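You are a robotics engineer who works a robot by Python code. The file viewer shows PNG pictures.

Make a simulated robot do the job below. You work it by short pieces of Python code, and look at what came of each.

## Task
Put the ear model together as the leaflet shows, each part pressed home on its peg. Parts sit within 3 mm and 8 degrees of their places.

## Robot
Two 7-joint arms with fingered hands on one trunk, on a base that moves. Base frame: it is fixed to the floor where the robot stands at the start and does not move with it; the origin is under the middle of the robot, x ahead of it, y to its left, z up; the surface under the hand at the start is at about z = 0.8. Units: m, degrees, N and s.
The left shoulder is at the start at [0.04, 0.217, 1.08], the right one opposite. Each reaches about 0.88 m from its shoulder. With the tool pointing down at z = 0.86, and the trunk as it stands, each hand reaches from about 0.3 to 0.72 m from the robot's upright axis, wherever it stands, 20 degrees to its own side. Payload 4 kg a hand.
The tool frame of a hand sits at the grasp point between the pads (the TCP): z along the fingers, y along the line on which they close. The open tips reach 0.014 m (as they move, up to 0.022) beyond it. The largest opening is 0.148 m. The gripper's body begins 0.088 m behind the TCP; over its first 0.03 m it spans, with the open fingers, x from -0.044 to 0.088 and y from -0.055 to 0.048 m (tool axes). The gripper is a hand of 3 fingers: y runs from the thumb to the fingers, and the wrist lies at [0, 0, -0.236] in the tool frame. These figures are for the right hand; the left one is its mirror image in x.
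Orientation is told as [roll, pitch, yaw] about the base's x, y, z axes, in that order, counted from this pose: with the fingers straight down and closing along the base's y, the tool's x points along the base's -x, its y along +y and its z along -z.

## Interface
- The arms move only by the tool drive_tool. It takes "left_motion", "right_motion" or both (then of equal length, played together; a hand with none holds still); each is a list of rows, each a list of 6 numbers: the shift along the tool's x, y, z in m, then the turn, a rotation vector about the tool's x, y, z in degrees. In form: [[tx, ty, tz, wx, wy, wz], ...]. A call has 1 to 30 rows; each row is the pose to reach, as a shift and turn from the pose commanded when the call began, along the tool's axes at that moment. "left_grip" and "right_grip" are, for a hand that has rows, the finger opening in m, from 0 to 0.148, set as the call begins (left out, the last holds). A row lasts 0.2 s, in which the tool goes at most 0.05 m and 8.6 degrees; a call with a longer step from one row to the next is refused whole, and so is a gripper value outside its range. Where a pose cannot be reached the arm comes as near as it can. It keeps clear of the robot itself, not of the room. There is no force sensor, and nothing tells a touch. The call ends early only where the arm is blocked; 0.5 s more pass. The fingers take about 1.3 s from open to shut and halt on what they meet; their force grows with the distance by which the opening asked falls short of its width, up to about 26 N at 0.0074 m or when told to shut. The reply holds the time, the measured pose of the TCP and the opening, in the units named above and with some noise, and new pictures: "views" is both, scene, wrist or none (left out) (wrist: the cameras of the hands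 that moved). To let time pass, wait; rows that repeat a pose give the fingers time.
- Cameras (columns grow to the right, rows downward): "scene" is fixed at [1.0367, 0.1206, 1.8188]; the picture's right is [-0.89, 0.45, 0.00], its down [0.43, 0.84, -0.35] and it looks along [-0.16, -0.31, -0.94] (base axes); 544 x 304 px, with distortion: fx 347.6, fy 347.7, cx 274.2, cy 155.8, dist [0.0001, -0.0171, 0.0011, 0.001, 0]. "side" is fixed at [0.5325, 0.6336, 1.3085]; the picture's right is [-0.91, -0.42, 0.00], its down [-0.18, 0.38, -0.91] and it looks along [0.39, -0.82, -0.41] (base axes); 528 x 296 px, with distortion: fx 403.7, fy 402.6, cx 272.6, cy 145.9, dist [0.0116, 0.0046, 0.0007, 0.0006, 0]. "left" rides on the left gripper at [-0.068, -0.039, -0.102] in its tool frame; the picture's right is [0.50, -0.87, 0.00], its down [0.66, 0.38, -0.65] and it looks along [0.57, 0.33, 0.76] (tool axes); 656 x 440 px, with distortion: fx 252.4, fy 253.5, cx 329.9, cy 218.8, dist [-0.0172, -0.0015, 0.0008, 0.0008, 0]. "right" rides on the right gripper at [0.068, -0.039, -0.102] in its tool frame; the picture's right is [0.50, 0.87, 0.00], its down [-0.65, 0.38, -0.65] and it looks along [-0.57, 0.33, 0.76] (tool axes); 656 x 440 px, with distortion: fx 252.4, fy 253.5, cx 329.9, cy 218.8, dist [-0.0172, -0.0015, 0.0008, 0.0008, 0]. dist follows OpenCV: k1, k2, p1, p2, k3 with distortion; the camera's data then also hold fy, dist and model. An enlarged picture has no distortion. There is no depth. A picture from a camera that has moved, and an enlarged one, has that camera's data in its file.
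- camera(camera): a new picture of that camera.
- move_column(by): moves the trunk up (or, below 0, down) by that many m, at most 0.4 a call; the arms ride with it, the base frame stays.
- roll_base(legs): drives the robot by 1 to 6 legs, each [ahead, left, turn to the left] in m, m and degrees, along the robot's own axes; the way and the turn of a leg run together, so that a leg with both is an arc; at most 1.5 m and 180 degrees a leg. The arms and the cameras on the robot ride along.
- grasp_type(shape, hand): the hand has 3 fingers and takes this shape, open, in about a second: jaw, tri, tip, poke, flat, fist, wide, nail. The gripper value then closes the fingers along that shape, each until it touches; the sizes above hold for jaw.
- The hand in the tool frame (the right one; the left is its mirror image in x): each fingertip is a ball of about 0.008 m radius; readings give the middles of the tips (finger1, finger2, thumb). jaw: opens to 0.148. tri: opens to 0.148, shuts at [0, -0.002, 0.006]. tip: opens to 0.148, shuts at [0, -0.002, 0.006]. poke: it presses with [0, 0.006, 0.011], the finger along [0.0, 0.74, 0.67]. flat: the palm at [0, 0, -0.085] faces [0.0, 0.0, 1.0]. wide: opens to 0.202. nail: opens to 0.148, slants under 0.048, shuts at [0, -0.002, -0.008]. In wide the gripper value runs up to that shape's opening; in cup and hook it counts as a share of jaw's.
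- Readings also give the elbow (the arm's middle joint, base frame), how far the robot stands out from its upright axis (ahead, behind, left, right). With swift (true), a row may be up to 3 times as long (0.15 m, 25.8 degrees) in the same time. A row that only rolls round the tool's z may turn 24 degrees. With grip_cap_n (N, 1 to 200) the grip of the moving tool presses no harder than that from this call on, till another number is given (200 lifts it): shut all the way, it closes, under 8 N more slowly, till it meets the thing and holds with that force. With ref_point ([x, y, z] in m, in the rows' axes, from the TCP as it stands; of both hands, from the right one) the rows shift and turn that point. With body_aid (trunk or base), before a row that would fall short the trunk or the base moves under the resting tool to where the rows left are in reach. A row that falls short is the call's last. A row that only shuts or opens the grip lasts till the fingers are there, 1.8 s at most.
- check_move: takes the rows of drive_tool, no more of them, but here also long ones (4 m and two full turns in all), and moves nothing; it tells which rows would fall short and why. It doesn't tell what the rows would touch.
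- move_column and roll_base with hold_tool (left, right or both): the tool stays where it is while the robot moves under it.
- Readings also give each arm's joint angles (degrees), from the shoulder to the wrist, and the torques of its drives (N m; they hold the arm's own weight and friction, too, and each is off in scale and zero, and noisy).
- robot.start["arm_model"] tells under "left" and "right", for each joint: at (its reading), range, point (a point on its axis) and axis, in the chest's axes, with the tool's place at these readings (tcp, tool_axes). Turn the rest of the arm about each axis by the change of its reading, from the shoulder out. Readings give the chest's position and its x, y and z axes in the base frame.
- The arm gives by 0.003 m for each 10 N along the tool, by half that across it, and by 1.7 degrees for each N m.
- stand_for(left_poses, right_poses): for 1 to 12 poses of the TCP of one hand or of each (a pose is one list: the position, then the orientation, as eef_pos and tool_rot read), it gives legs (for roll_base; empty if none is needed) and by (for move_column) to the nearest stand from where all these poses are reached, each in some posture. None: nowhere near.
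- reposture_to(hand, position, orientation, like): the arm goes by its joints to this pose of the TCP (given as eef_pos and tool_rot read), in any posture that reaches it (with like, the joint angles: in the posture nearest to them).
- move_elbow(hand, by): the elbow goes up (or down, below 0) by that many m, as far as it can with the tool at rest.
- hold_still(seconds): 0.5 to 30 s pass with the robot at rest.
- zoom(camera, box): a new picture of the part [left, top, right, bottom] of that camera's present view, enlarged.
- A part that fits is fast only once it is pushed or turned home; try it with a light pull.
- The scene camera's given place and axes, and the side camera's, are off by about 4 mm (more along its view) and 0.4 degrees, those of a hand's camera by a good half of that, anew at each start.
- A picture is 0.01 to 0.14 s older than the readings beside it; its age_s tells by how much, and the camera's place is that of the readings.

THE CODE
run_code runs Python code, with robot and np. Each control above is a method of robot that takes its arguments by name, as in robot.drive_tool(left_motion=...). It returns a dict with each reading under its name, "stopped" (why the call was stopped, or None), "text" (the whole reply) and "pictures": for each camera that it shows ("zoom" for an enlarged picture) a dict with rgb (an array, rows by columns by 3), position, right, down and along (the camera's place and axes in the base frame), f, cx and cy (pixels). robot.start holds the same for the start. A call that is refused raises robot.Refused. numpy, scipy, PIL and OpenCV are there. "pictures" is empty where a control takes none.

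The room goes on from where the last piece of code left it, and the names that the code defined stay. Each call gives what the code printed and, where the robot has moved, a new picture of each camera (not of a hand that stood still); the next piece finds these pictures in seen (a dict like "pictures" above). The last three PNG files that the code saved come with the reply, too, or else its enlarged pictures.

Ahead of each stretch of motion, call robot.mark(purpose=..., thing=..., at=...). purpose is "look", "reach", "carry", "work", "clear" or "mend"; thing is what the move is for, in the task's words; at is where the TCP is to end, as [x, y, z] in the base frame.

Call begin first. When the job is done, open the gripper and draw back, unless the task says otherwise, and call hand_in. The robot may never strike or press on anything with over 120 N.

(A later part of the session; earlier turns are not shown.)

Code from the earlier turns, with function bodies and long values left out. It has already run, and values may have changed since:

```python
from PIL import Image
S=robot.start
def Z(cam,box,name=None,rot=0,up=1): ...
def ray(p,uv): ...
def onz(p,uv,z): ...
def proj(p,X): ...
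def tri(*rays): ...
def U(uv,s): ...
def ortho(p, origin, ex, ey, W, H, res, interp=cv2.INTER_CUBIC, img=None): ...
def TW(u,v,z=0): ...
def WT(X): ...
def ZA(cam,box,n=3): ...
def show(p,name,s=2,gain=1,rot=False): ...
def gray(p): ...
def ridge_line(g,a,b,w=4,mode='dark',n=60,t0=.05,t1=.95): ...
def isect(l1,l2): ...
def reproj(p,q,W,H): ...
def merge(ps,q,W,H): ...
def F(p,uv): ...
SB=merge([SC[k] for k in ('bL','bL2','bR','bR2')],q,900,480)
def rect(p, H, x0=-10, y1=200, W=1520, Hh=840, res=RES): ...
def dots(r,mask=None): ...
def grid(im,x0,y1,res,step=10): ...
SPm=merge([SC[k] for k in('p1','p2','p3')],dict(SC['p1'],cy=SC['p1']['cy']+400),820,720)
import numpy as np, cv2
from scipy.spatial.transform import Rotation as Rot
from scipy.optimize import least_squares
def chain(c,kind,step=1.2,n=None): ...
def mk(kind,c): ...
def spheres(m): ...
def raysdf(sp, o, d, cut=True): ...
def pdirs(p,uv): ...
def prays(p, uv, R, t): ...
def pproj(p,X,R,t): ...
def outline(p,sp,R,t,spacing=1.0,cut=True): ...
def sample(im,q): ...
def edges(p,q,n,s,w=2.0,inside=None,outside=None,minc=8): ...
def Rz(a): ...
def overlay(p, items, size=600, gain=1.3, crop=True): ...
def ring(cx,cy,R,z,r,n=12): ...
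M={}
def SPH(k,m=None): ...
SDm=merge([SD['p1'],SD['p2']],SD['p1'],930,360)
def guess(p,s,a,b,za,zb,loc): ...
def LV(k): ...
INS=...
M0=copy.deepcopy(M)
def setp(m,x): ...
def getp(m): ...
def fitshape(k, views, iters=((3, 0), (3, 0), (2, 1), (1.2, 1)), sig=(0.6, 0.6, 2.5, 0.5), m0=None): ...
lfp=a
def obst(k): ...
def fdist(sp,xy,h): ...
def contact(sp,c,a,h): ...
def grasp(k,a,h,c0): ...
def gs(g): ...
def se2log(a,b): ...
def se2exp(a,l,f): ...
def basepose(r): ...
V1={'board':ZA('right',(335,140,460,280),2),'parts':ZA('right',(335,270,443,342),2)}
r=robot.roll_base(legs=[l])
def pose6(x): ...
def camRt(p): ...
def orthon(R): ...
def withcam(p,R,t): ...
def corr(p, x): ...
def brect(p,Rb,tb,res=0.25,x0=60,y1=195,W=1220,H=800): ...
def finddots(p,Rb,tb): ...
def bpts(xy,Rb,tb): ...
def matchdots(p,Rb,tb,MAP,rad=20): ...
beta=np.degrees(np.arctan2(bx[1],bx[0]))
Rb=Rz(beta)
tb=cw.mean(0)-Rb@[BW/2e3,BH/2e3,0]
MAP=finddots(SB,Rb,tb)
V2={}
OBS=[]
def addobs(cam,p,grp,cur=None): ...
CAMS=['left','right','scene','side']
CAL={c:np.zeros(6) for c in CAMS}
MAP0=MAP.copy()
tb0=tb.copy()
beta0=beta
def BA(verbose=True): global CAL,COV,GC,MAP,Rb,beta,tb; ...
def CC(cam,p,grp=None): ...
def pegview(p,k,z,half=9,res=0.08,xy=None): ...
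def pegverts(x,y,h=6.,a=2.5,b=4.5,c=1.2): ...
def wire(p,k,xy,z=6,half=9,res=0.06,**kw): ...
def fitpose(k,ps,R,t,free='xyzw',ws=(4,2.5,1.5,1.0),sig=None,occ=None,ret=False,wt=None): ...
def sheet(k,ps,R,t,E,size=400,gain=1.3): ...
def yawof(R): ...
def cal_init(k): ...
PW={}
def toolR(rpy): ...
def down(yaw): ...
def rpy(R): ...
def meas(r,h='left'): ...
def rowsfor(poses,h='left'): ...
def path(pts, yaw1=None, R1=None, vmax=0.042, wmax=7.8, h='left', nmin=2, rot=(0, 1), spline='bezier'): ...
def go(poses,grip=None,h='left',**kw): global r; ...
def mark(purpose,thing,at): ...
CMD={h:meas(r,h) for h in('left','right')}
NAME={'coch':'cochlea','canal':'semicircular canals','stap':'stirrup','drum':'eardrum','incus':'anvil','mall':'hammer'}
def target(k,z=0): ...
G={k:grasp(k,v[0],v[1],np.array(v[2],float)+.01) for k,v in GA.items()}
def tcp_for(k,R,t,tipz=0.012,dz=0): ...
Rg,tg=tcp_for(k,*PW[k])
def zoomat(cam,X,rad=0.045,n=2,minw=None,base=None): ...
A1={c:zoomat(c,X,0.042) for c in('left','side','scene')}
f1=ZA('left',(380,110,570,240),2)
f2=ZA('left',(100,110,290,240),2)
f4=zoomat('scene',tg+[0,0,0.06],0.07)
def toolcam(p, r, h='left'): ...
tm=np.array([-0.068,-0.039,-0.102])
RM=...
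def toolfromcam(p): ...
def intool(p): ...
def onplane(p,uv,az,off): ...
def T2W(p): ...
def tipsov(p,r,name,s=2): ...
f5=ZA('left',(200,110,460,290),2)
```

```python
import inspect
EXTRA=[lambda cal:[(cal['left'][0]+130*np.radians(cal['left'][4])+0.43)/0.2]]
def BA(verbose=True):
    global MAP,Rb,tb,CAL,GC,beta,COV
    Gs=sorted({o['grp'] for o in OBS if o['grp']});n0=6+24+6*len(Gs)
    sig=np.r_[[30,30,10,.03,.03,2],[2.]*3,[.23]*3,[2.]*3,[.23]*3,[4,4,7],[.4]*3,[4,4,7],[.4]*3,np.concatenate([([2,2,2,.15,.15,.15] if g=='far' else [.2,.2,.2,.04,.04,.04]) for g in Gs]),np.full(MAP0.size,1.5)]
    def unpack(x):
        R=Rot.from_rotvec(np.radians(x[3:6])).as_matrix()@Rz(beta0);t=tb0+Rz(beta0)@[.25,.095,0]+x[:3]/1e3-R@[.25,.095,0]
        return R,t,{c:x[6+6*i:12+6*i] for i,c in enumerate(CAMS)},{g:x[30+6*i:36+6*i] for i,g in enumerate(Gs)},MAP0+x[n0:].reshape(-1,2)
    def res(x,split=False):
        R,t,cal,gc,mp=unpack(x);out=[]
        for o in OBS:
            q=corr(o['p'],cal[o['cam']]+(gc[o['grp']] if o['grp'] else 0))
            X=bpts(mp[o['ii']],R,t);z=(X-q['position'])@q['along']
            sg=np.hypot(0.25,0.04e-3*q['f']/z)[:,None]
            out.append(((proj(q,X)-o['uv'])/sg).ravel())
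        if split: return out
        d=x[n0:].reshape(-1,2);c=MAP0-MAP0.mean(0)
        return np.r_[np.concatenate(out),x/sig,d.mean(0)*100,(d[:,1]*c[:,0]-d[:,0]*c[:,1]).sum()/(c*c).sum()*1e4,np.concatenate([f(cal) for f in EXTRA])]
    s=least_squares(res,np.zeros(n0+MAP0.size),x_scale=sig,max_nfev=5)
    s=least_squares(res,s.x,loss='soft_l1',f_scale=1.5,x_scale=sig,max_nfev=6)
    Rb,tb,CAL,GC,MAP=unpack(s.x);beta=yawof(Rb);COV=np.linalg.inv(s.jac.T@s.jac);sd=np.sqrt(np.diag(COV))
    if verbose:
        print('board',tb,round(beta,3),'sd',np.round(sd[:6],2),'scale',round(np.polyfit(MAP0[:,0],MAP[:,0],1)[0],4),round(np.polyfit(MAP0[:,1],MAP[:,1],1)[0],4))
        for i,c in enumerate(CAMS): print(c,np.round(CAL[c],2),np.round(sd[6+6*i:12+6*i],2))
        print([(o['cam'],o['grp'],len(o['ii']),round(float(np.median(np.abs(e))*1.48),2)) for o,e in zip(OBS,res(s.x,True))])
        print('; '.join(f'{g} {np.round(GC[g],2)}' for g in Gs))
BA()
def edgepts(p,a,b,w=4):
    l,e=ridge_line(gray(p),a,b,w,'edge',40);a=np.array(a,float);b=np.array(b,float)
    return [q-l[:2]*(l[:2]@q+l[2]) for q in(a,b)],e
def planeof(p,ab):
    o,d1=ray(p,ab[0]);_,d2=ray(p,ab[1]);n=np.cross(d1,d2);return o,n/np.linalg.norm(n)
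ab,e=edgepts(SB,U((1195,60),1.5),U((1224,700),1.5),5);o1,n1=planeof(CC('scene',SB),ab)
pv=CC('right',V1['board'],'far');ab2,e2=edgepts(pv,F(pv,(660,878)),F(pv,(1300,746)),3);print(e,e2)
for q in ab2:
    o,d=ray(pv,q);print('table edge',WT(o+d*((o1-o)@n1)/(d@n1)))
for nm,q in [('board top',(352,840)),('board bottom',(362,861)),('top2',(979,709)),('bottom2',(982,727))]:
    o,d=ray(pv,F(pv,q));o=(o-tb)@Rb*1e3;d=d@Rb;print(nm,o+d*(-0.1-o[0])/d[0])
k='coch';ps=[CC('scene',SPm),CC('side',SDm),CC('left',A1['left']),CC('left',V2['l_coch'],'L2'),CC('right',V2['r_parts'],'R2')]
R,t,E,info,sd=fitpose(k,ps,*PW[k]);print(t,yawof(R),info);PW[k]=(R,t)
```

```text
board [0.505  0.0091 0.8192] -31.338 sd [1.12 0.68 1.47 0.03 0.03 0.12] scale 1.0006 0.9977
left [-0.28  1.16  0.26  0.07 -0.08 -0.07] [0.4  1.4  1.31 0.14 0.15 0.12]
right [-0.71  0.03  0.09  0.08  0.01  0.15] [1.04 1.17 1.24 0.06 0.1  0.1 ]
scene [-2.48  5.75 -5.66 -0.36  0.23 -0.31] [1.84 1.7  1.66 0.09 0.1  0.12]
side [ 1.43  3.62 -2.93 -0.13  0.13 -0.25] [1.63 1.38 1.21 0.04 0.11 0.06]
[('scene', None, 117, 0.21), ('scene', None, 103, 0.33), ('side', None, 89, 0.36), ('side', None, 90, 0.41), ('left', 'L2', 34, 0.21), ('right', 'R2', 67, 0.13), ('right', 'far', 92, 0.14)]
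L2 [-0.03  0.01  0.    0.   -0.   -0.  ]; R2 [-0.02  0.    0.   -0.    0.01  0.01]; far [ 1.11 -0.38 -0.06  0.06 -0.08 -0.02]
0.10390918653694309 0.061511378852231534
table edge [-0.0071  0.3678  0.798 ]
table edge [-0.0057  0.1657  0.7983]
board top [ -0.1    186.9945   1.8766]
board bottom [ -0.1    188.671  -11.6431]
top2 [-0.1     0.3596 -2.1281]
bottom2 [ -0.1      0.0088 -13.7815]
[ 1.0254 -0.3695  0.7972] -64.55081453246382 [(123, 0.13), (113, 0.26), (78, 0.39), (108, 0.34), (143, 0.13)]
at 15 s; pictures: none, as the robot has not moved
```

```python
ZT=0.7981
def refine(k,ps,frees=None):
    R,t=PW[k];t=t.copy();t[2]=ZT
    R,t,E,info,sd=fitpose(k,ps,R,t,free='xyw',ws=(2,1.5))
    # one shared pose for all real views
    x0=getp(M0[k]);x=getp(M[k]);sg=np.tile((0.6,0.6,2.0,0.5),len(x0)//4);lv=LV(k)
    for w in(1.5,1.0):
        sp=SPH(k,setp(M[k],x));E=[];sc=[]
        for p in ps:
            q,n,s=outline(p,sp,R,t,1.2);E.append(edges(p,q,n,s,w,INS[k]));sc.append(np.hypot(0.15,0.35/s))
        q,n,s=outline(lv,sp,R,t,1.2);eL=edges(lv,q,n,s,1.2)
        def res(z):
            sp=SPH(k,setp(M[k],z[4:]));RR=Rz(z[2])@R;tt=t+np.r_[z[:2],0]/1e3
            o=[raysdf(sp,*prays(p,e,RR,tt))/c for p,e,c in zip(ps,E,sc) if len(e)]+[(raysdf(sp,*prays(lv,eL,RR,tt))-z[3])/0.2]
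            o=np.concatenate(o);o=np.sign(o)*1.5*np.sqrt(np.log1p((o/1.5)**2))
            return np.r_[o,(z[4:]-x0)/sg,z[3]/0.3]
        z=least_squares(res,np.r_[0,0,0,0.2,x],max_nfev=10).x;x=z[4:];R=Rz(z[2])@R;t=t+np.r_[z[:2],0]/1e3
    M[k]=setp(M[k],x);PW[k]=(R,t)
    print(k,t,round(yawof(R),2),'line offset',round(z[3],2),[(len(e),round(float(np.median(np.abs(raysdf(SPH(k),*prays(p,e,R,t))))),2)) for p,e in zip(ps,E) if len(e)])
    return E
k='coch';E=refine(k,ps);Image.fromarray(sheet(k,ps,*PW[k],E,360)).save('a.png')
G[k]=grasp(k,90,10,np.array([.1,.1]));print(gs(G[k]))
def sync(p=None):
    p=p or robot.camera(camera='left')['pictures']['left'];R,t=toolfromcam(p);e=(t-CMD['left'][1])*1e3
    print('   sync mm',np.round(e,2),'deg',np.round(np.degrees(Rot.from_matrix(R@CMD['left'][0].T).as_rotvec()),2));CMD['left']=(R,t)
sync()
Rg,tg=tcp_for(k,*PW[k],tipz=0.006)
mark('reach',NAME[k],tg)
go(path([tg+[0,0,.02],tg],R1=Rg,vmax=0.02,nmin=3))
p=robot.camera(camera='left')['pictures']['left'];print((toolfromcam(p)[1]-tg)*1e3)
go([CMD['left']],grip=0.045)
p=robot.camera(camera='left')['pictures']['left'];print((toolfromcam(p)[1]-tg)*1e3)
A2={c:zoomat(c,PW[k][1]+[0,0,.01],0.05) for c in('left','side','scene')}
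ps2=[CC(c,A2[c]) for c in A2]
R,t,E,info,sd=fitpose(k,ps2,*PW[k],free='xyzw');print((t-PW[k][1])*1e3,yawof(R),info)
Image.fromarray(sheet(k,ps2,R,t,E,600)).save('b.png')
```

```text
coch [ 1.0252 -0.3695  0.7981] -65.36 line offset 0.03 [(119, 0.13), (113, 0.15), (85, 0.2), (111, 0.24), (142, 0.11)]
coch a=90 h=10 c=[-1.4 -3.1] r=34.6 lat=[8, 7, -4] el=[1, 11, 6] cl=[5.6, 14.9, 37.4] cl2=[4.3, 12.9, 38.3]
   sync mm [ 2.51 -0.04  0.06] deg [-0.08 -0.04 -0.29]
t 17.2 stop None {"left joints allow a turn about the tool's z of": [110.0, -230.0]} pos [ 1.0217 -0.3698  0.8157] rot [0.1, 0.0, -125.0] err mm [-0.1 -0.3  1.6] deg [-0.06 -0.08  0.36] w 0.0694
   tips [[-0.0372, 0.0209, 0.006], [0.0368, 0.0211, 0.0057], [-0.0001, -0.0423, 0.0061]] q [79.2, 80.2, -99.5, 102.0, -120.6, 83.9, -58.5] elbow [0.864 0.392 1.146] chest z 1.1681
[0.168  1.342  0.7438]
t 18.7 stop None {"left joints allow a turn about the tool's z of": [110.0, -230.0]} pos [ 1.0213 -0.369   0.8149] rot [0.0, -0.1, -125.1] err mm [-0.5  0.5  0.8] deg [-0.08  0.06  0.26] w 0.05
   tips [[-0.0257, 0.0158, 0.0038], [0.0251, 0.016, 0.0038], [-0.0005, -0.0297, 0.0053]] q [79.1, 80.3, -99.5, 102.2, -120.6, 83.6, -58.3] elbow [0.865 0.392 1.146] chest z 1.168
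[-0.7288  1.4167  0.5956]
[-1.266   0.1318  1.3329] -68.54577628758236 [(67, 0.5), (74, 0.24), (63, 0.37)]
at 19 s; pictures: scene, left, side, a.png, b.png
```

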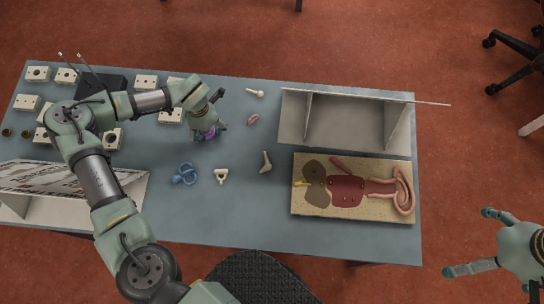

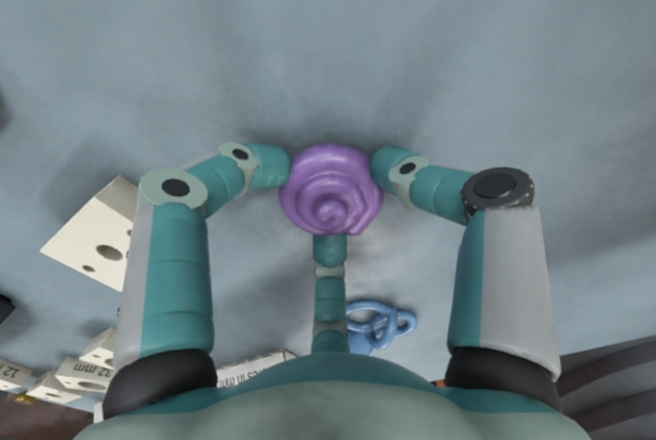

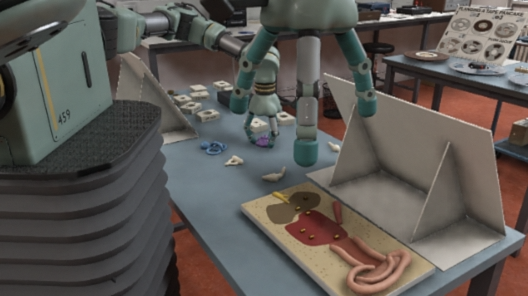

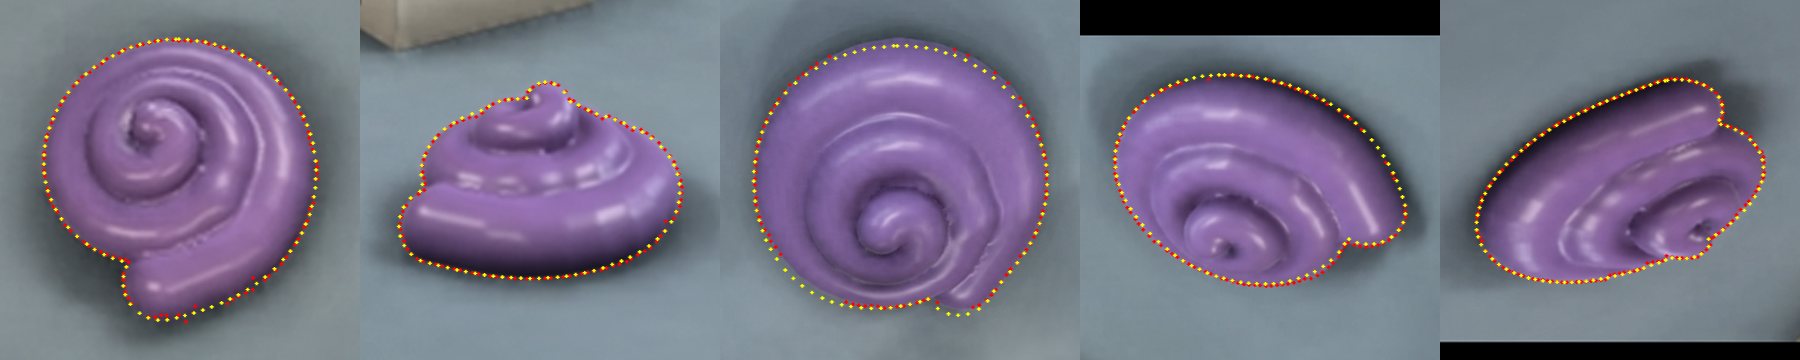

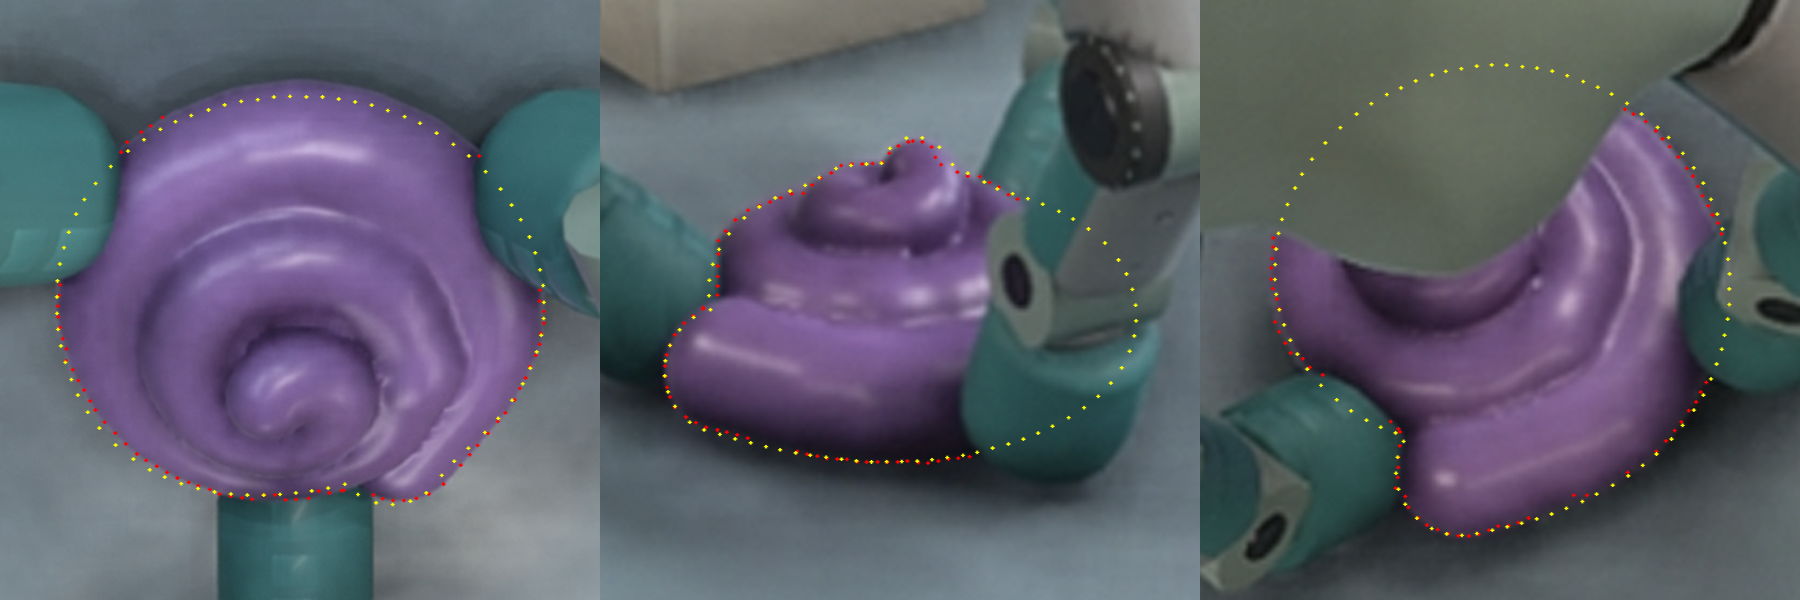

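```python
lib5='''
def shiftcam(p,d): q=dict(p);q['position']=p['position']+np.array(d)/1e3;return q
def rob(o,f=1.5): return np.sign(o)*f*np.sqrt(np.log1p((o/f)**2))
def refine(k,ps,cs,ws=(2,1.3,1.0)):
    # ps: views of the part at rest on the table; cs: how far each camera's place may be off (mm)
    R,t=PW[k];t=t.copy();t[2]=ZT;x0=getp(M0[k]);x=getp(M[k]);sg=np.tile((0.5,0.5,2.0,0.4),len(x0)//4);lv=LV(k);n=len(ps)
    d=np.zeros((n,3));cs=np.repeat(cs,3)
    for it,w in enumerate((3,2)+ws):
        shape=it>=2
        sp=SPH(k,setp(M[k],x));E=[];sc=[]
        for p,dd in zip(ps,d):
            p=shiftcam(p,dd);q,nn,s=outline(p,sp,R,t,1.2);E.append(edges(p,q,nn,s,w,INS[k]));sc.append(np.hypot(0.15,0.35/s))
        q,nn,s=outline(lv,sp,R,t,1.2);eL=edges(lv,q,nn,s,1.2)
        def res(z):
            xx=z[4+3*n:] if shape else x;sp=SPH(k,setp(M[k],xx));RR=Rz(z[2])@R;tt=t+np.r_[z[:2],0]/1e3;dd=z[4:4+3*n].reshape(n,3)
            o=[raysdf(sp,*prays(shiftcam(p,a),e,RR,tt))/c for p,a,e,c in zip(ps,dd,E,sc) if len(e)]+[(raysdf(sp,*prays(lv,eL,RR,tt))-z[3])/0.2]
            return np.r_[rob(np.concatenate(o),1.5 if shape else 3)/1.5,(xx-x0)/sg,z[3]/0.3,dd.ravel()/cs]
        z=least_squares(res,np.r_[0,0,0,0.2,d.ravel(),x if shape else []],max_nfev=10).x
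        if shape: x=z[4+3*n:]
        R=Rz(z[2])@R;t=t+np.r_[z[:2],0]/1e3;d=z[4:4+3*n].reshape(n,3)
    M[k]=setp(M[k],x);PW[k]=(R,t);qs=[shiftcam(p,a) for p,a in zip(ps,d)]
    print(k,t,round(yawof(R),2),'line offset',round(z[3],2),[(len(e),round(float(np.median(np.abs(raysdf(SPH(k),*prays(p,e,R,t))))),2)) for p,e in zip(qs,E) if len(e)],np.round(d,2).tolist())
    return qs,E
def notfinger(V):
    m=V.mean(-1);return ~(((V[...,1]-V[...,0])>0.22*m)&(V[...,1]>0.85*V[...,2]))
def fitpose(k,ps,R,t,free='xyzw',ws=(4,2.5,1.5,1.0),sig=None,cs=None,occ=None):
    sp=SPH(k);Ra,ta=R,t;n=len(ps);nf=len(free);cs=np.repeat(cs if cs is not None else [.01]*n,3)
    sg=np.r_[[(sig or {}).get(a,50.) for a in free],cs];z=np.zeros(len(sg))
    def P(z):
        dd=dict(zip(free,z));return Rot.from_rotvec(np.radians([dd.get(a,0) for a in 'rpw'])).as_matrix()@Ra,ta+np.array([dd.get(a,0) for a in 'xyz'])/1e3,[shiftcam(p,a) for p,a in zip(ps,z[nf:].reshape(n,3))]
    for w in ws:
        R,t,qs=P(z);E=[];sc=[]
        for p in qs:
            q,nn,s=outline(p,sp,R,t,1.0)
            if occ is not None and len(q): m=occ(p,q,R,t);q,nn=q[m],nn[m]
            E.append(edges(p,q,nn,s,w,INS[k]));sc.append(np.hypot(0.15,0.35/s))
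        def res(z):
            R,t,qs=P(z);return [raysdf(sp,*prays(p,e,R,t))/c if len(e) else np.zeros(0) for p,e,c in zip(qs,E,sc)]
        s_=least_squares(lambda z:np.r_[rob(np.concatenate(res(z)),max(1,w*.8))/2,z/sg],z,max_nfev=25);z=s_.x
    R,t,qs=P(z);sd=np.sqrt(np.diag(np.linalg.inv(s_.jac.T@s_.jac)))[:nf]
    info=[(len(r),round(float(np.median(np.abs(r))*c),2)) if len(r) else (0,0) for r,c in zip(res(z),sc)]
    return R,t,E,info,sd,qs
def tilt(R): return np.round(np.degrees(Rot.from_matrix(R@Rz(-yawof(R))).as_rotvec())[:2],2)
'''
open('lib5.py','w').write(lib5);exec(lib5)
k='coch';qs,E=refine(k,ps,[.3,.3,.7,.9,.9]);Image.fromarray(sheet(k,qs,*PW[k],E,360)).save('a.png')
R,t,E,info,sd,qs=fitpose(k,ps2,*PW[k],free='xyzwrp',cs=[.7,.3,.3]);print((t-PW[k][1])*1e3,yawof(R),tilt(R),info,sd,[(q['position']-p['position'])*1e3 for p,q in zip(ps2,qs)])
Image.fromarray(sheet(k,qs,R,t,E,600)).save('b.png')
Rt,tt=toolfromcam(A2['left']);INH=(Rt.T@R,Rt.T@(t-tt));print(INH[1]*1e3)
f5=ZA('left',(220,120,440,290),2);tipsov(f5,r,'c.png')
```

```text
coch [ 1.0252 -0.3696  0.7981] -64.57 line offset 0.01 [(121, 0.11), (113, 0.07), (126, 0.09), (113, 0.1), (143, 0.1)] [[-0.13, -0.05, 0.04], [0.07, 0.11, -0.1], [0.57, -0.06, 0.98], [-0.12, -0.3, -1.0], [-0.3, -0.19, -0.24]]
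[-0.4907  0.1394  1.0102] -66.14266072226182 [ 1.52 -2.13] [(96, 0.08), (72, 0.14), (65, 0.14)] [0.2551 0.353  0.3616 0.4297 0.3656 0.3934] [array([ 1.162 , -0.1676,  0.0997]), array([-0.0614, -0.0362,  0.0177]), array([-0.154 ,  0.0671, -0.0348])]
[ 0.9656  3.6925 15.5851]
at 19 s; pictures: a.png, b.png, c.png
```

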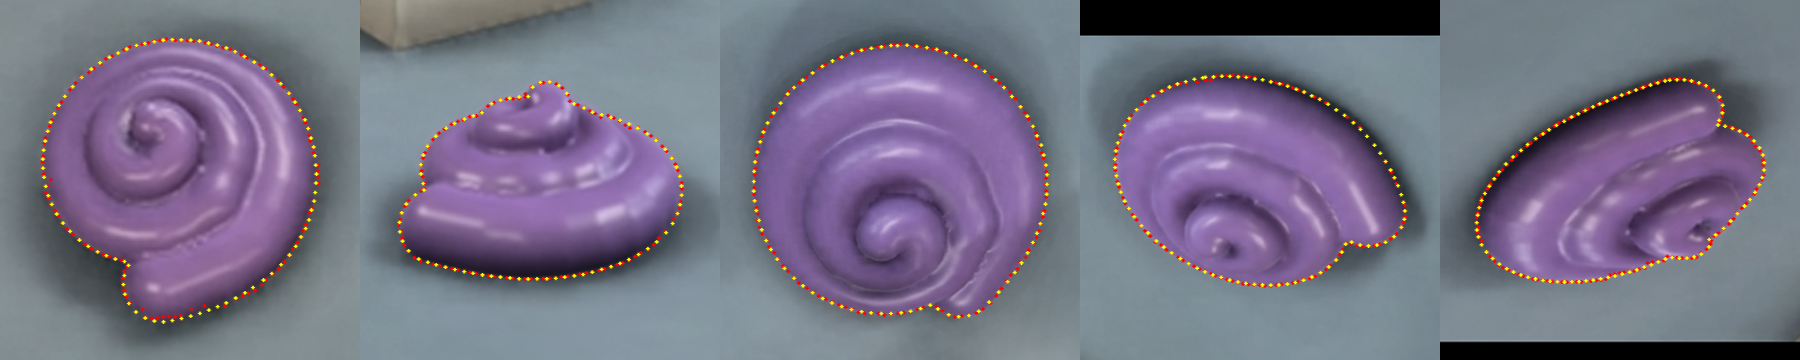

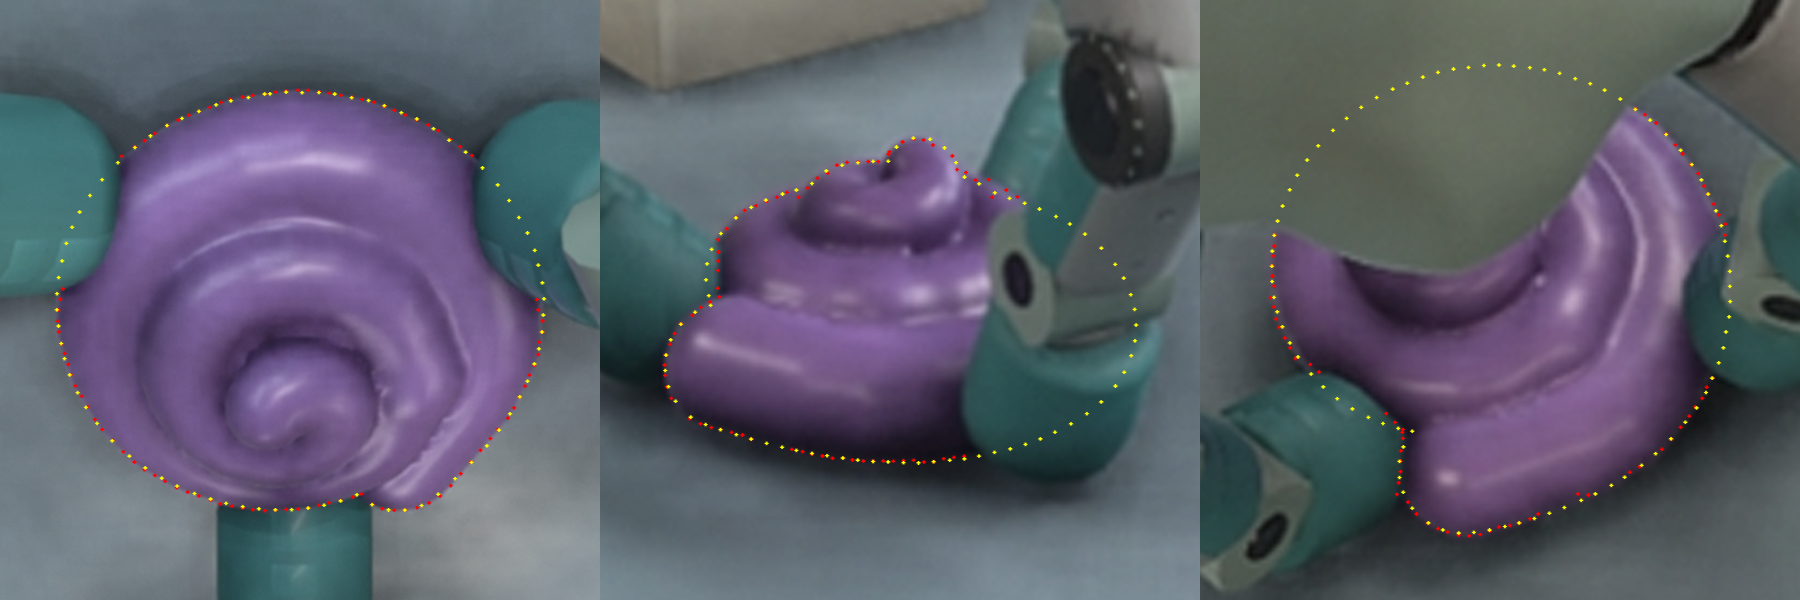

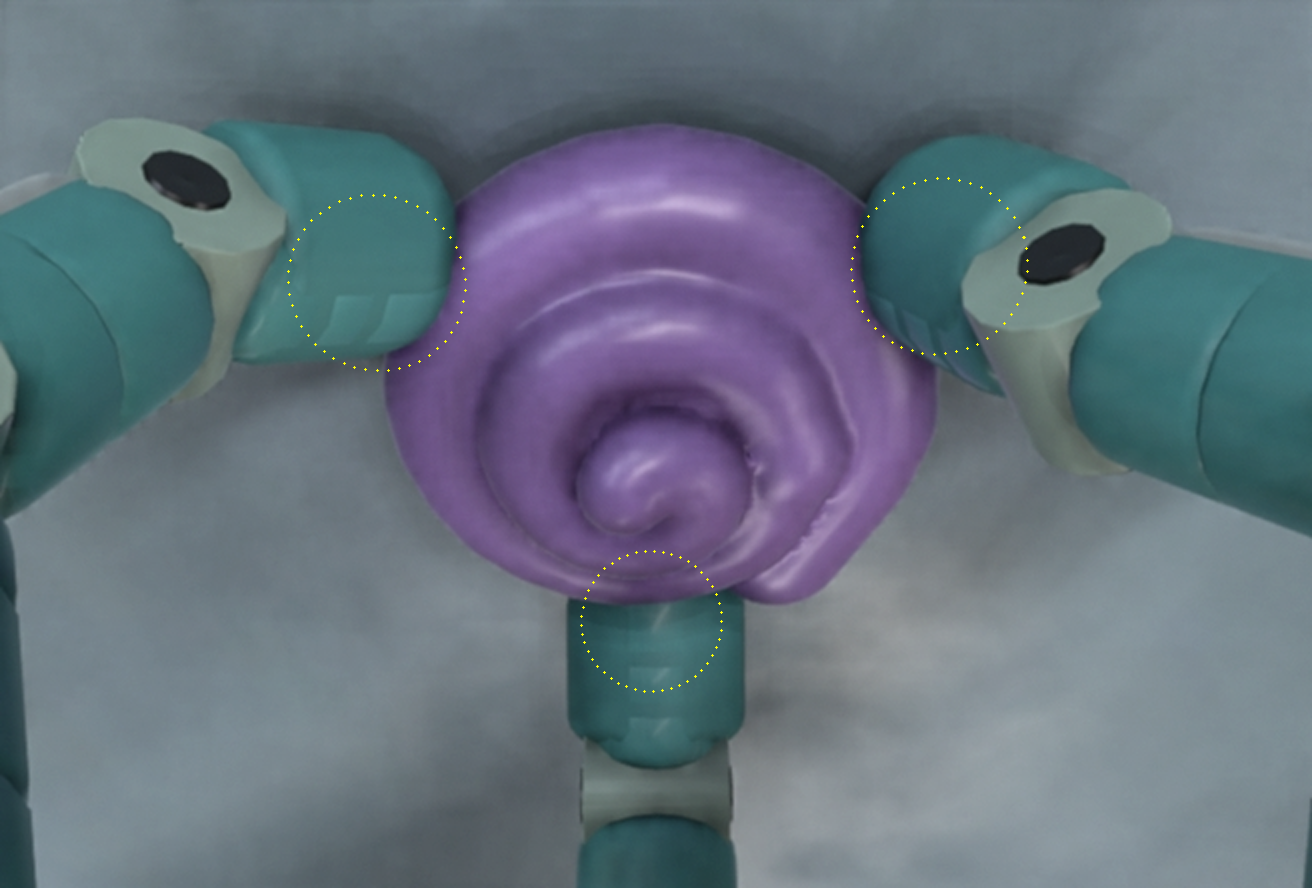

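```python
lib6='''
def mul(A,B): return A[0]@B[0],A[0]@B[1]+A[1]
def inv(A): return A[0].T,-A[0].T@A[1]
def MOUNT(): return camRt(corr(withcam({},RM,tm),CAL['left']))
def pnp(cam,tiles,sig=(0.7,0.08),keep=None):
    # correction of the camera's pose from the board's dots
    x=np.zeros(6);sg=np.r_[[sig[0]]*3,[sig[1]]*3]
    ob=[(p,)+matchdots(corr(p,CAL[cam]),Rb,tb,MAP,5) for p in tiles];ob=[o for o in ob if len(o[1])>=4]
    if not ob: print('   no dots',cam);return x
    def res(x):
        out=[]
        for p,ii,uv in ob:
            q=corr(p,CAL[cam]+x);X=bpts(MAP[ii],Rb,tb);z=(X-q['position'])@q['along']
            out.append(((proj(q,X)-uv)/np.hypot(0.2,0.05e-3*q['f']/z)[:,None]).ravel())
        return np.concatenate(out)
    s=least_squares(lambda x:np.r_[res(x),x/sg],x,loss='soft_l1',x_scale=sg)
    print('   pnp',cam,[len(o[1]) for o in ob],np.round(s.x,2),'rms',round(float(np.median(np.abs(res(s.x)))*1.48),2))
    if keep:
        for p,ii,uv in ob: OBS.append(dict(cam=cam,p={a:v for a,v in p.items() if a not in('rgb','all')},ii=ii,uv=uv,grp=keep))
    return s.x
def look(k,guess,cams=('left','side','right','scene'),free='xyzwrp',keep=None,rad=None,ws=(3,2,1.3,1.0),name='a.png',sig=None,pics=None):
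    global LK
    sp=SPH(k);cen=(sp[:,:3].min(0)+sp[:,:3].max(0))/2;X=guess[1]+guess[0]@cen/1e3
    rad=rad or (np.linalg.norm(sp[:,:3]-cen,axis=1)+sp[:,3]).max()/1e3*1.25
    ps=[];LK={}
    for c in cams:
        if c=='left': tiles=[ZA('left',b,1) for b in[(0,0,340,228),(316,0,656,228),(160,130,500,358)]]
        elif c=='side': tiles=[ZA('side',(238,178,400,280),1)]
        elif c=='scene': tiles=[ZA('scene',(285,147,400,222),1)]
        else: tiles=[zoomat('right',tb+Rb@[.22,.095,0],0.11,1)]
        x=pnp(c,tiles,(0.7,0.08) if c in('left','right') else (0.3,0.02),keep if c=='left' else None)
        p=zoomat(c,X,rad,2);ps.append(corr(p,CAL[c]+x));LK[c]=ps[-1]
    R,t,E,info,sd,qs=fitpose(k,ps,*guess,free=free,ws=ws,cs=[.12]*len(ps),sig=sig or dict(r=3,p=3))
    Image.fromarray(sheet(k,qs,R,t,E,440 if len(ps)>3 else 560)).save(name)
    report(k,(R,t));print('   ',info,'sd',np.round(sd,2))
    return (R,t),(camRt(LK['left']) if 'left' in LK else None)
def report(k,P):
    D=mul(inv(target(k)),P);print(k,'off target (board mm)',np.round(D[1]*1e3,2),'yaw',round(yawof(D[0]),2),'tilt',tilt(D[0]))
'''
open('lib6.py','w').write(lib6);exec(lib6)
INH=mul(MOUNT(),mul(inv(camRt(qs[0])),(R,t)));print(INH[1]*1e3)
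def toolfor(k,z): return mul(target(k,z),inv(INH))
Rg,tg=toolfor(k,12);print(rpy(Rg),WT(tg))
mark('carry',NAME[k],toolfor(k,0)[1])
t0_=CMD['left'][1]
go(path([t0_+[0,0,0.10],TW(0.55,0.37,0.89),TW(0.36,0.37,0.90),tg+[0,0,0.06],tg],R1=Rg,rot=(0.08,0.92)))
P,Cm=look(k,mul(toolfromcam(robot.camera(camera='left')['pictures']['left']),INH),keep='c1')
```

```text
[ 0.4339  2.6458 15.6849]
[ -0.8714  -2.4622 -90.2996] [0.3134 0.326  0.8469]
t 22.6 stop None {"left joints allow a turn about the tool's z of": [200.0, -180.0]} pos [ 0.7842 -0.1007  0.8494] rot [-0.7, -2.4, -89.9] err mm [-2.4 -2.5  2.5] deg [ 0.06 -0.17  0.41] w 0.045
   tips [[-0.0264, 0.015, 0.0059], [0.0262, 0.0149, 0.0057], [-0.0006, -0.0318, 0.0066]] q [82.0, 33.9, -93.1, 101.0, -132.5, 102.5, 13.8] elbow [0.59  0.307 1.12 ] chest z 1.1657
   pnp left [10, 24, 29] [ 0.91  0.85  0.59  0.08 -0.    0.  ] rms 0.32
   pnp side [104] [-0.01 -0.01 -0.03  0.   -0.    0.  ] rms 0.21
   pnp right [73] [-0.57  0.53  0.59  0.01 -0.08  0.07] rms 0.25
   pnp scene [94] [ 0.03  0.16 -0.01  0.   -0.   -0.  ] rms 0.27
coch off target (board mm) [ 0.01 -2.8  15.06] yaw 0.35 tilt [0.07 0.01]
    [(0, 0), (0, 0), (0, 0), (0, 0)] sd [50. 50. 50. 50.  3.  3.]
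at 23 s; pictures: scene, left, side, a.png
```

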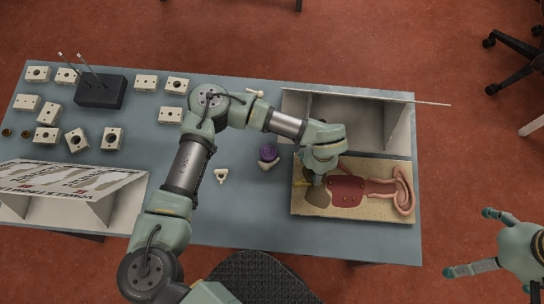

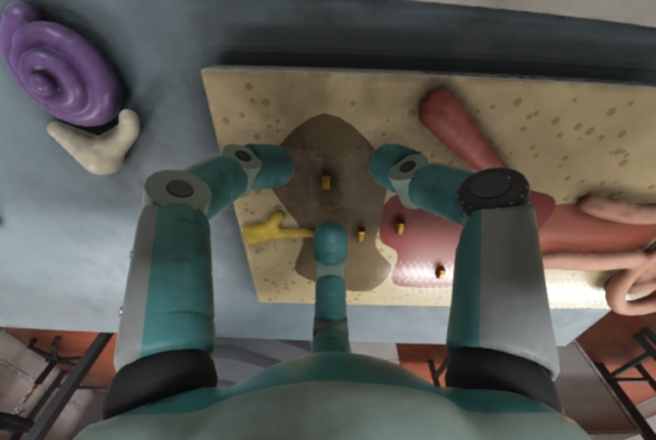

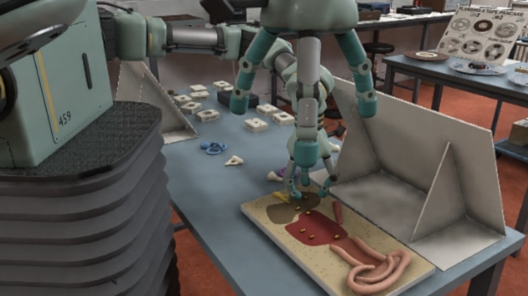

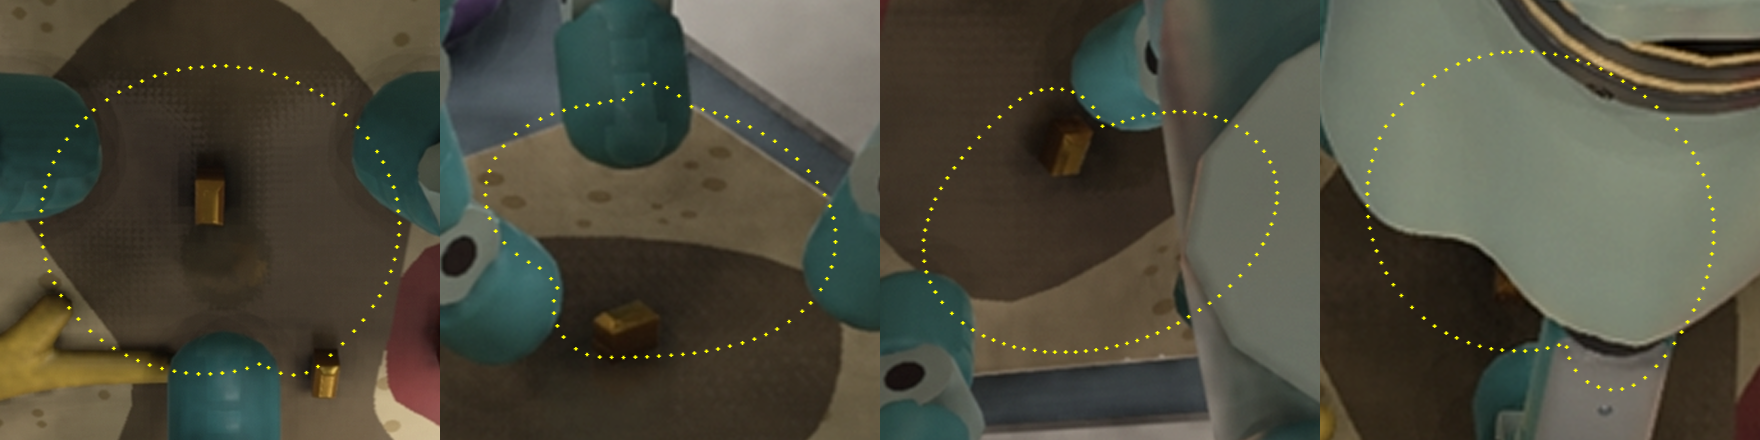

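```python
XL=pnp('left',[ZA('left',b,1) for b in[(160,40,500,268),(316,0,656,228),(160,130,500,358)]])
B1={'left':ZA('left',(0,0,190,190),3),'scene':ZA('scene',(225,135,315,186),3),'side':ZA('side',(240,150,328,200),3)}
show(B1['left'],'a.png',2,1.4);show(B1['scene'],'b.png',2,1.3);show(B1['side'],'c.png',2,1.3)
```

```text
pnp left [19, 24, 28] [0.84 0.88 0.6  0.08 0.02 0.  ] rms 0.34
at 23 s; pictures: a.png, b.png, c.png
```

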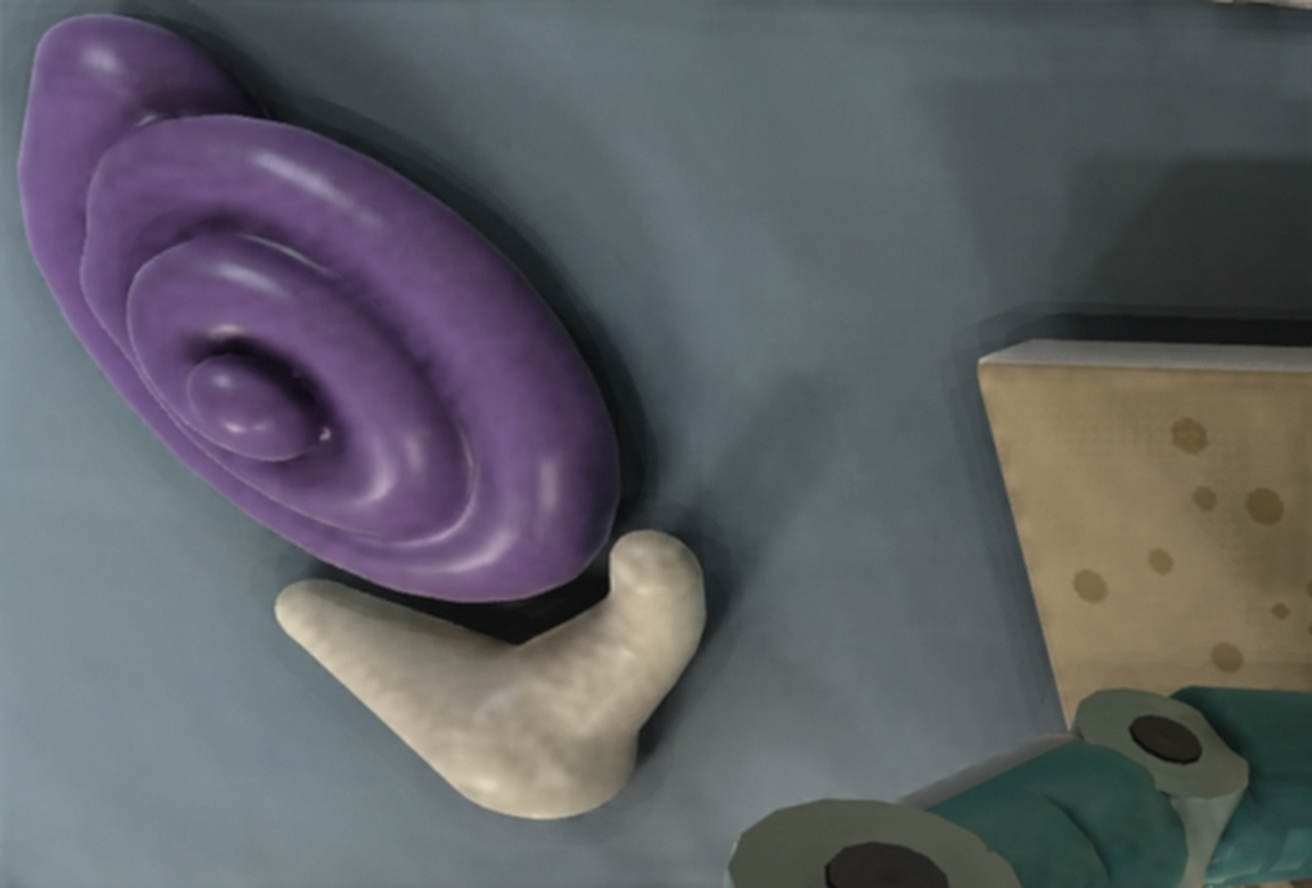

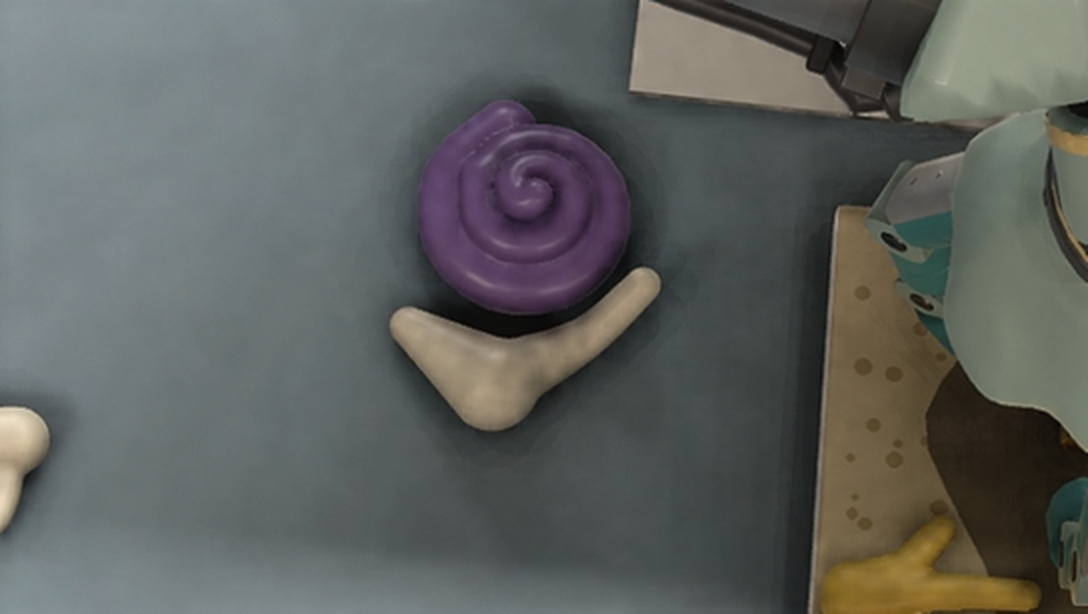

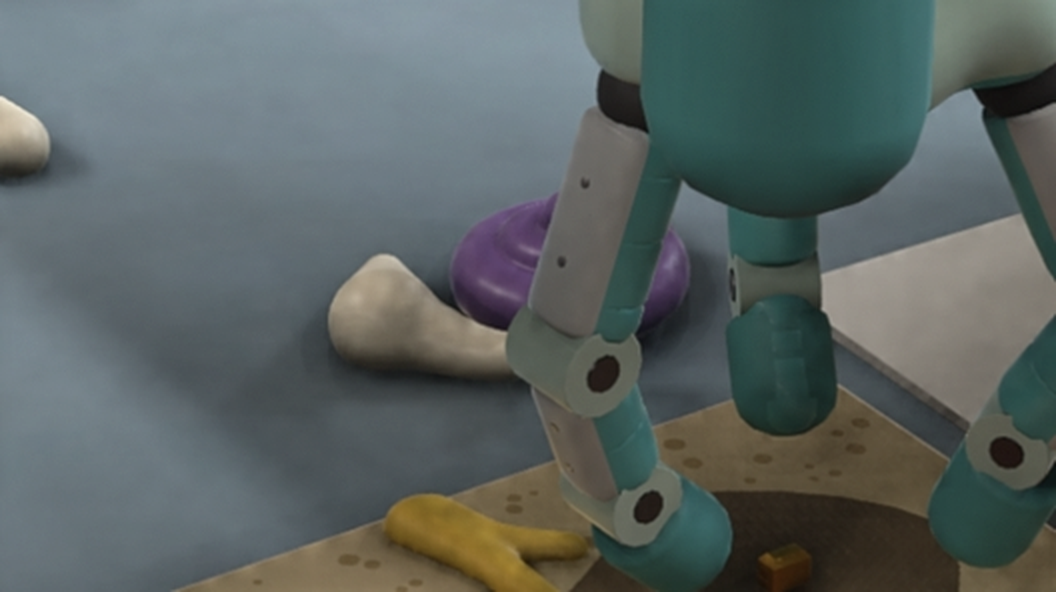

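```python
def BAwrap():
    global BA
    pass
src=None
GSIG=[.55,.55,.55,.06,.06,.06]
def BA(verbose=True):
    global MAP,Rb,tb,CAL,GC,beta,COV
    Gs=sorted({o['grp'] for o in OBS if o['grp']});n0=6+24+6*len(Gs)
    sig=np.r_[[30,30,10,.03,.03,2],[2.]*3,[.23]*3,[2.]*3,[.23]*3,[4,4,7],[.4]*3,[4,4,7],[.4]*3,np.concatenate([([2,2,2,.15,.15,.15] if g=='far' else GSIG) for g in Gs]),np.full(MAP0.size,1.5)]
    def unpack(x):
        R=Rot.from_rotvec(np.radians(x[3:6])).as_matrix()@Rz(beta0);t=tb0+Rz(beta0)@[.25,.095,0]+x[:3]/1e3-R@[.25,.095,0]
        return R,t,{c:x[6+6*i:12+6*i] for i,c in enumerate(CAMS)},{g:x[30+6*i:36+6*i] for i,g in enumerate(Gs)},MAP0+x[n0:].reshape(-1,2)
    def res(x,split=False):
        R,t,cal,gc,mp=unpack(x);out=[]
        for o in OBS:
            q=corr(o['p'],cal[o['cam']]+(gc[o['grp']] if o['grp'] else 0))
            X=bpts(mp[o['ii']],R,t);z=(X-q['position'])@q['along']
            sg=np.hypot(0.25,0.04e-3*q['f']/z)[:,None]
            out.append(((proj(q,X)-o['uv'])/sg).ravel())
        if split: return out
        d=x[n0:].reshape(-1,2);c=MAP0-MAP0.mean(0)
        return np.r_[np.concatenate(out),x/sig,d.mean(0)*100,(d[:,1]*c[:,0]-d[:,0]*c[:,1]).sum()/(c*c).sum()*1e4,((d*c).sum()/(c*c).sum()-SC0)*1e4,np.concatenate([f(cal) for f in EXTRA])]
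    s=least_squares(res,np.zeros(n0+MAP0.size),x_scale=sig,max_nfev=5)
    s=least_squares(res,s.x,loss='soft_l1',f_scale=1.5,x_scale=sig,max_nfev=6)
    Rb,tb,CAL,GC,MAP=unpack(s.x);beta=yawof(Rb);COV=np.linalg.inv(s.jac.T@s.jac);sd=np.sqrt(np.diag(COV))
    if verbose:
        print('board',tb,round(beta,3),'sd',np.round(sd[:6],2))
        for i,c in enumerate(CAMS): print(c,np.round(CAL[c],2),np.round(sd[6+6*i:12+6*i],2))
        print([round(float(np.median(np.abs(e))*1.48),2) for o,e in zip(OBS,res(s.x,True))])
        print('; '.join(f'{g} {np.round(GC[g],2)}' for g in Gs))
d_=MAP-MAP0;c_=MAP0-MAP0.mean(0);SC0=(d_*c_).sum()/(c_*c_).sum();print(SC0)
tbo=tb.copy();BA();ZT+=tb[2]-tbo[2];print(ZT)
XL=pnp('left',[ZA('left',b,1) for b in[(160,40,500,268),(316,0,656,228),(160,130,500,358)]])
psB=[corr(B1['left'],CAL['left']+XL),CC('scene',B1['scene']),CC('side',B1['side'])]
def g2(p,s,a,b,za,zb,loc):
    x=guess(p,s,a,b,za,zb,loc);return Rz(x[3]),np.r_[x[:2],ZT]
rows=[];PWold=dict(PW)
for k,g in [('coch',g2(psB[1],2,(527,212),(508,122),7,7,(-15,21))),('incus',g2(psB[1],2,(494,388),(407,325),8,4,(25,12.4)))]:
    R,t,E,info,sd,qs=fitpose(k,psB,*g,free='xyzwrp',cs=[.2,.2,.2]);print(k,t,WT(t),yawof(R),tilt(R),info,sd);rows.append(sheet(k,qs,R,t,E,500))
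    PW[k]=(Rz(yawof(R)),np.r_[t[:2],ZT])
Image.fromarray(np.vstack(rows)).save('a.png')
print(np.round(M['coch'][0]['c'][:11],1))
```

```text
-0.00042955367607668904
board [0.5057 0.0087 0.8193] -31.317 sd [0.62 0.54 1.46 0.03 0.03 0.12]
left [-0.3   2.06  0.8   0.14 -0.06 -0.08] [0.29 1.1  1.21 0.06 0.1  0.1 ]
right [-0.21  0.05  0.14  0.08  0.03  0.13] [0.87 1.18 1.27 0.07 0.09 0.1 ]
scene [-2.7   5.12 -5.92 -0.39  0.2  -0.32] [1.3  1.47 1.45 0.07 0.07 0.11]
side [ 1.33  3.47 -2.38 -0.11  0.11 -0.25] [1.62 1.39 0.78 0.03 0.11 0.06]
[0.2, 0.32, 0.36, 0.41, 0.22, 0.13, 0.14, 0.31, 0.15, 0.16]
L2 [-0.27  0.08  0.05  0.   -0.   -0.01]; R2 [-0.08 -0.01 -0.01 -0.    0.02  0.01]; c1 [ 0.15  0.05  0.01  0.01 -0.    0.  ]; far [ 0.81  0.19  0.3   0.05 -0.1  -0.03]
0.7982180622338861
   pnp left [19, 23, 29] [0.09 0.09 0.01 0.02 0.01 0.  ] rms 0.28
coch [ 0.8824 -0.2165  0.7984] [0.458  0.2782 0.7984] 131.39490859170286 [-0.96 -1.77] [(137, 0.13), (120, 0.11), (52, 0.22)] [0.1609 0.1775 0.2325 0.3552 0.2892 0.2698]
incus [ 0.9116 -0.1788  0.7983] [0.4622 0.3257 0.7983] -90.65145849268572 [ 0.88 -0.54] [(123, 0.08), (126, 0.14), (57, 0.13)] [0.1725 0.1691 0.2165 0.1423 0.4119 0.2328]
[[-15.   19.9   5.8   7.5]
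 [-21.3  11.5   5.8   6.8]
 [-22.9  -5.    6.1   6.9]
 [-11.1 -19.3   6.4   6.4]
 [  5.7 -20.4   7.8   6.5]
 [ 17.5 -10.2   8.7   6.6]
 [ 18.6   4.9   9.7   6.3]
 [  9.1  15.5  10.1   6.6]
 [ -4.4  16.2  11.2   6.3]
 [-13.2   7.6  11.6   6. ]
 [-13.5  -3.6  12.1   5.8]]
at 23 s; pictures: a.png
```

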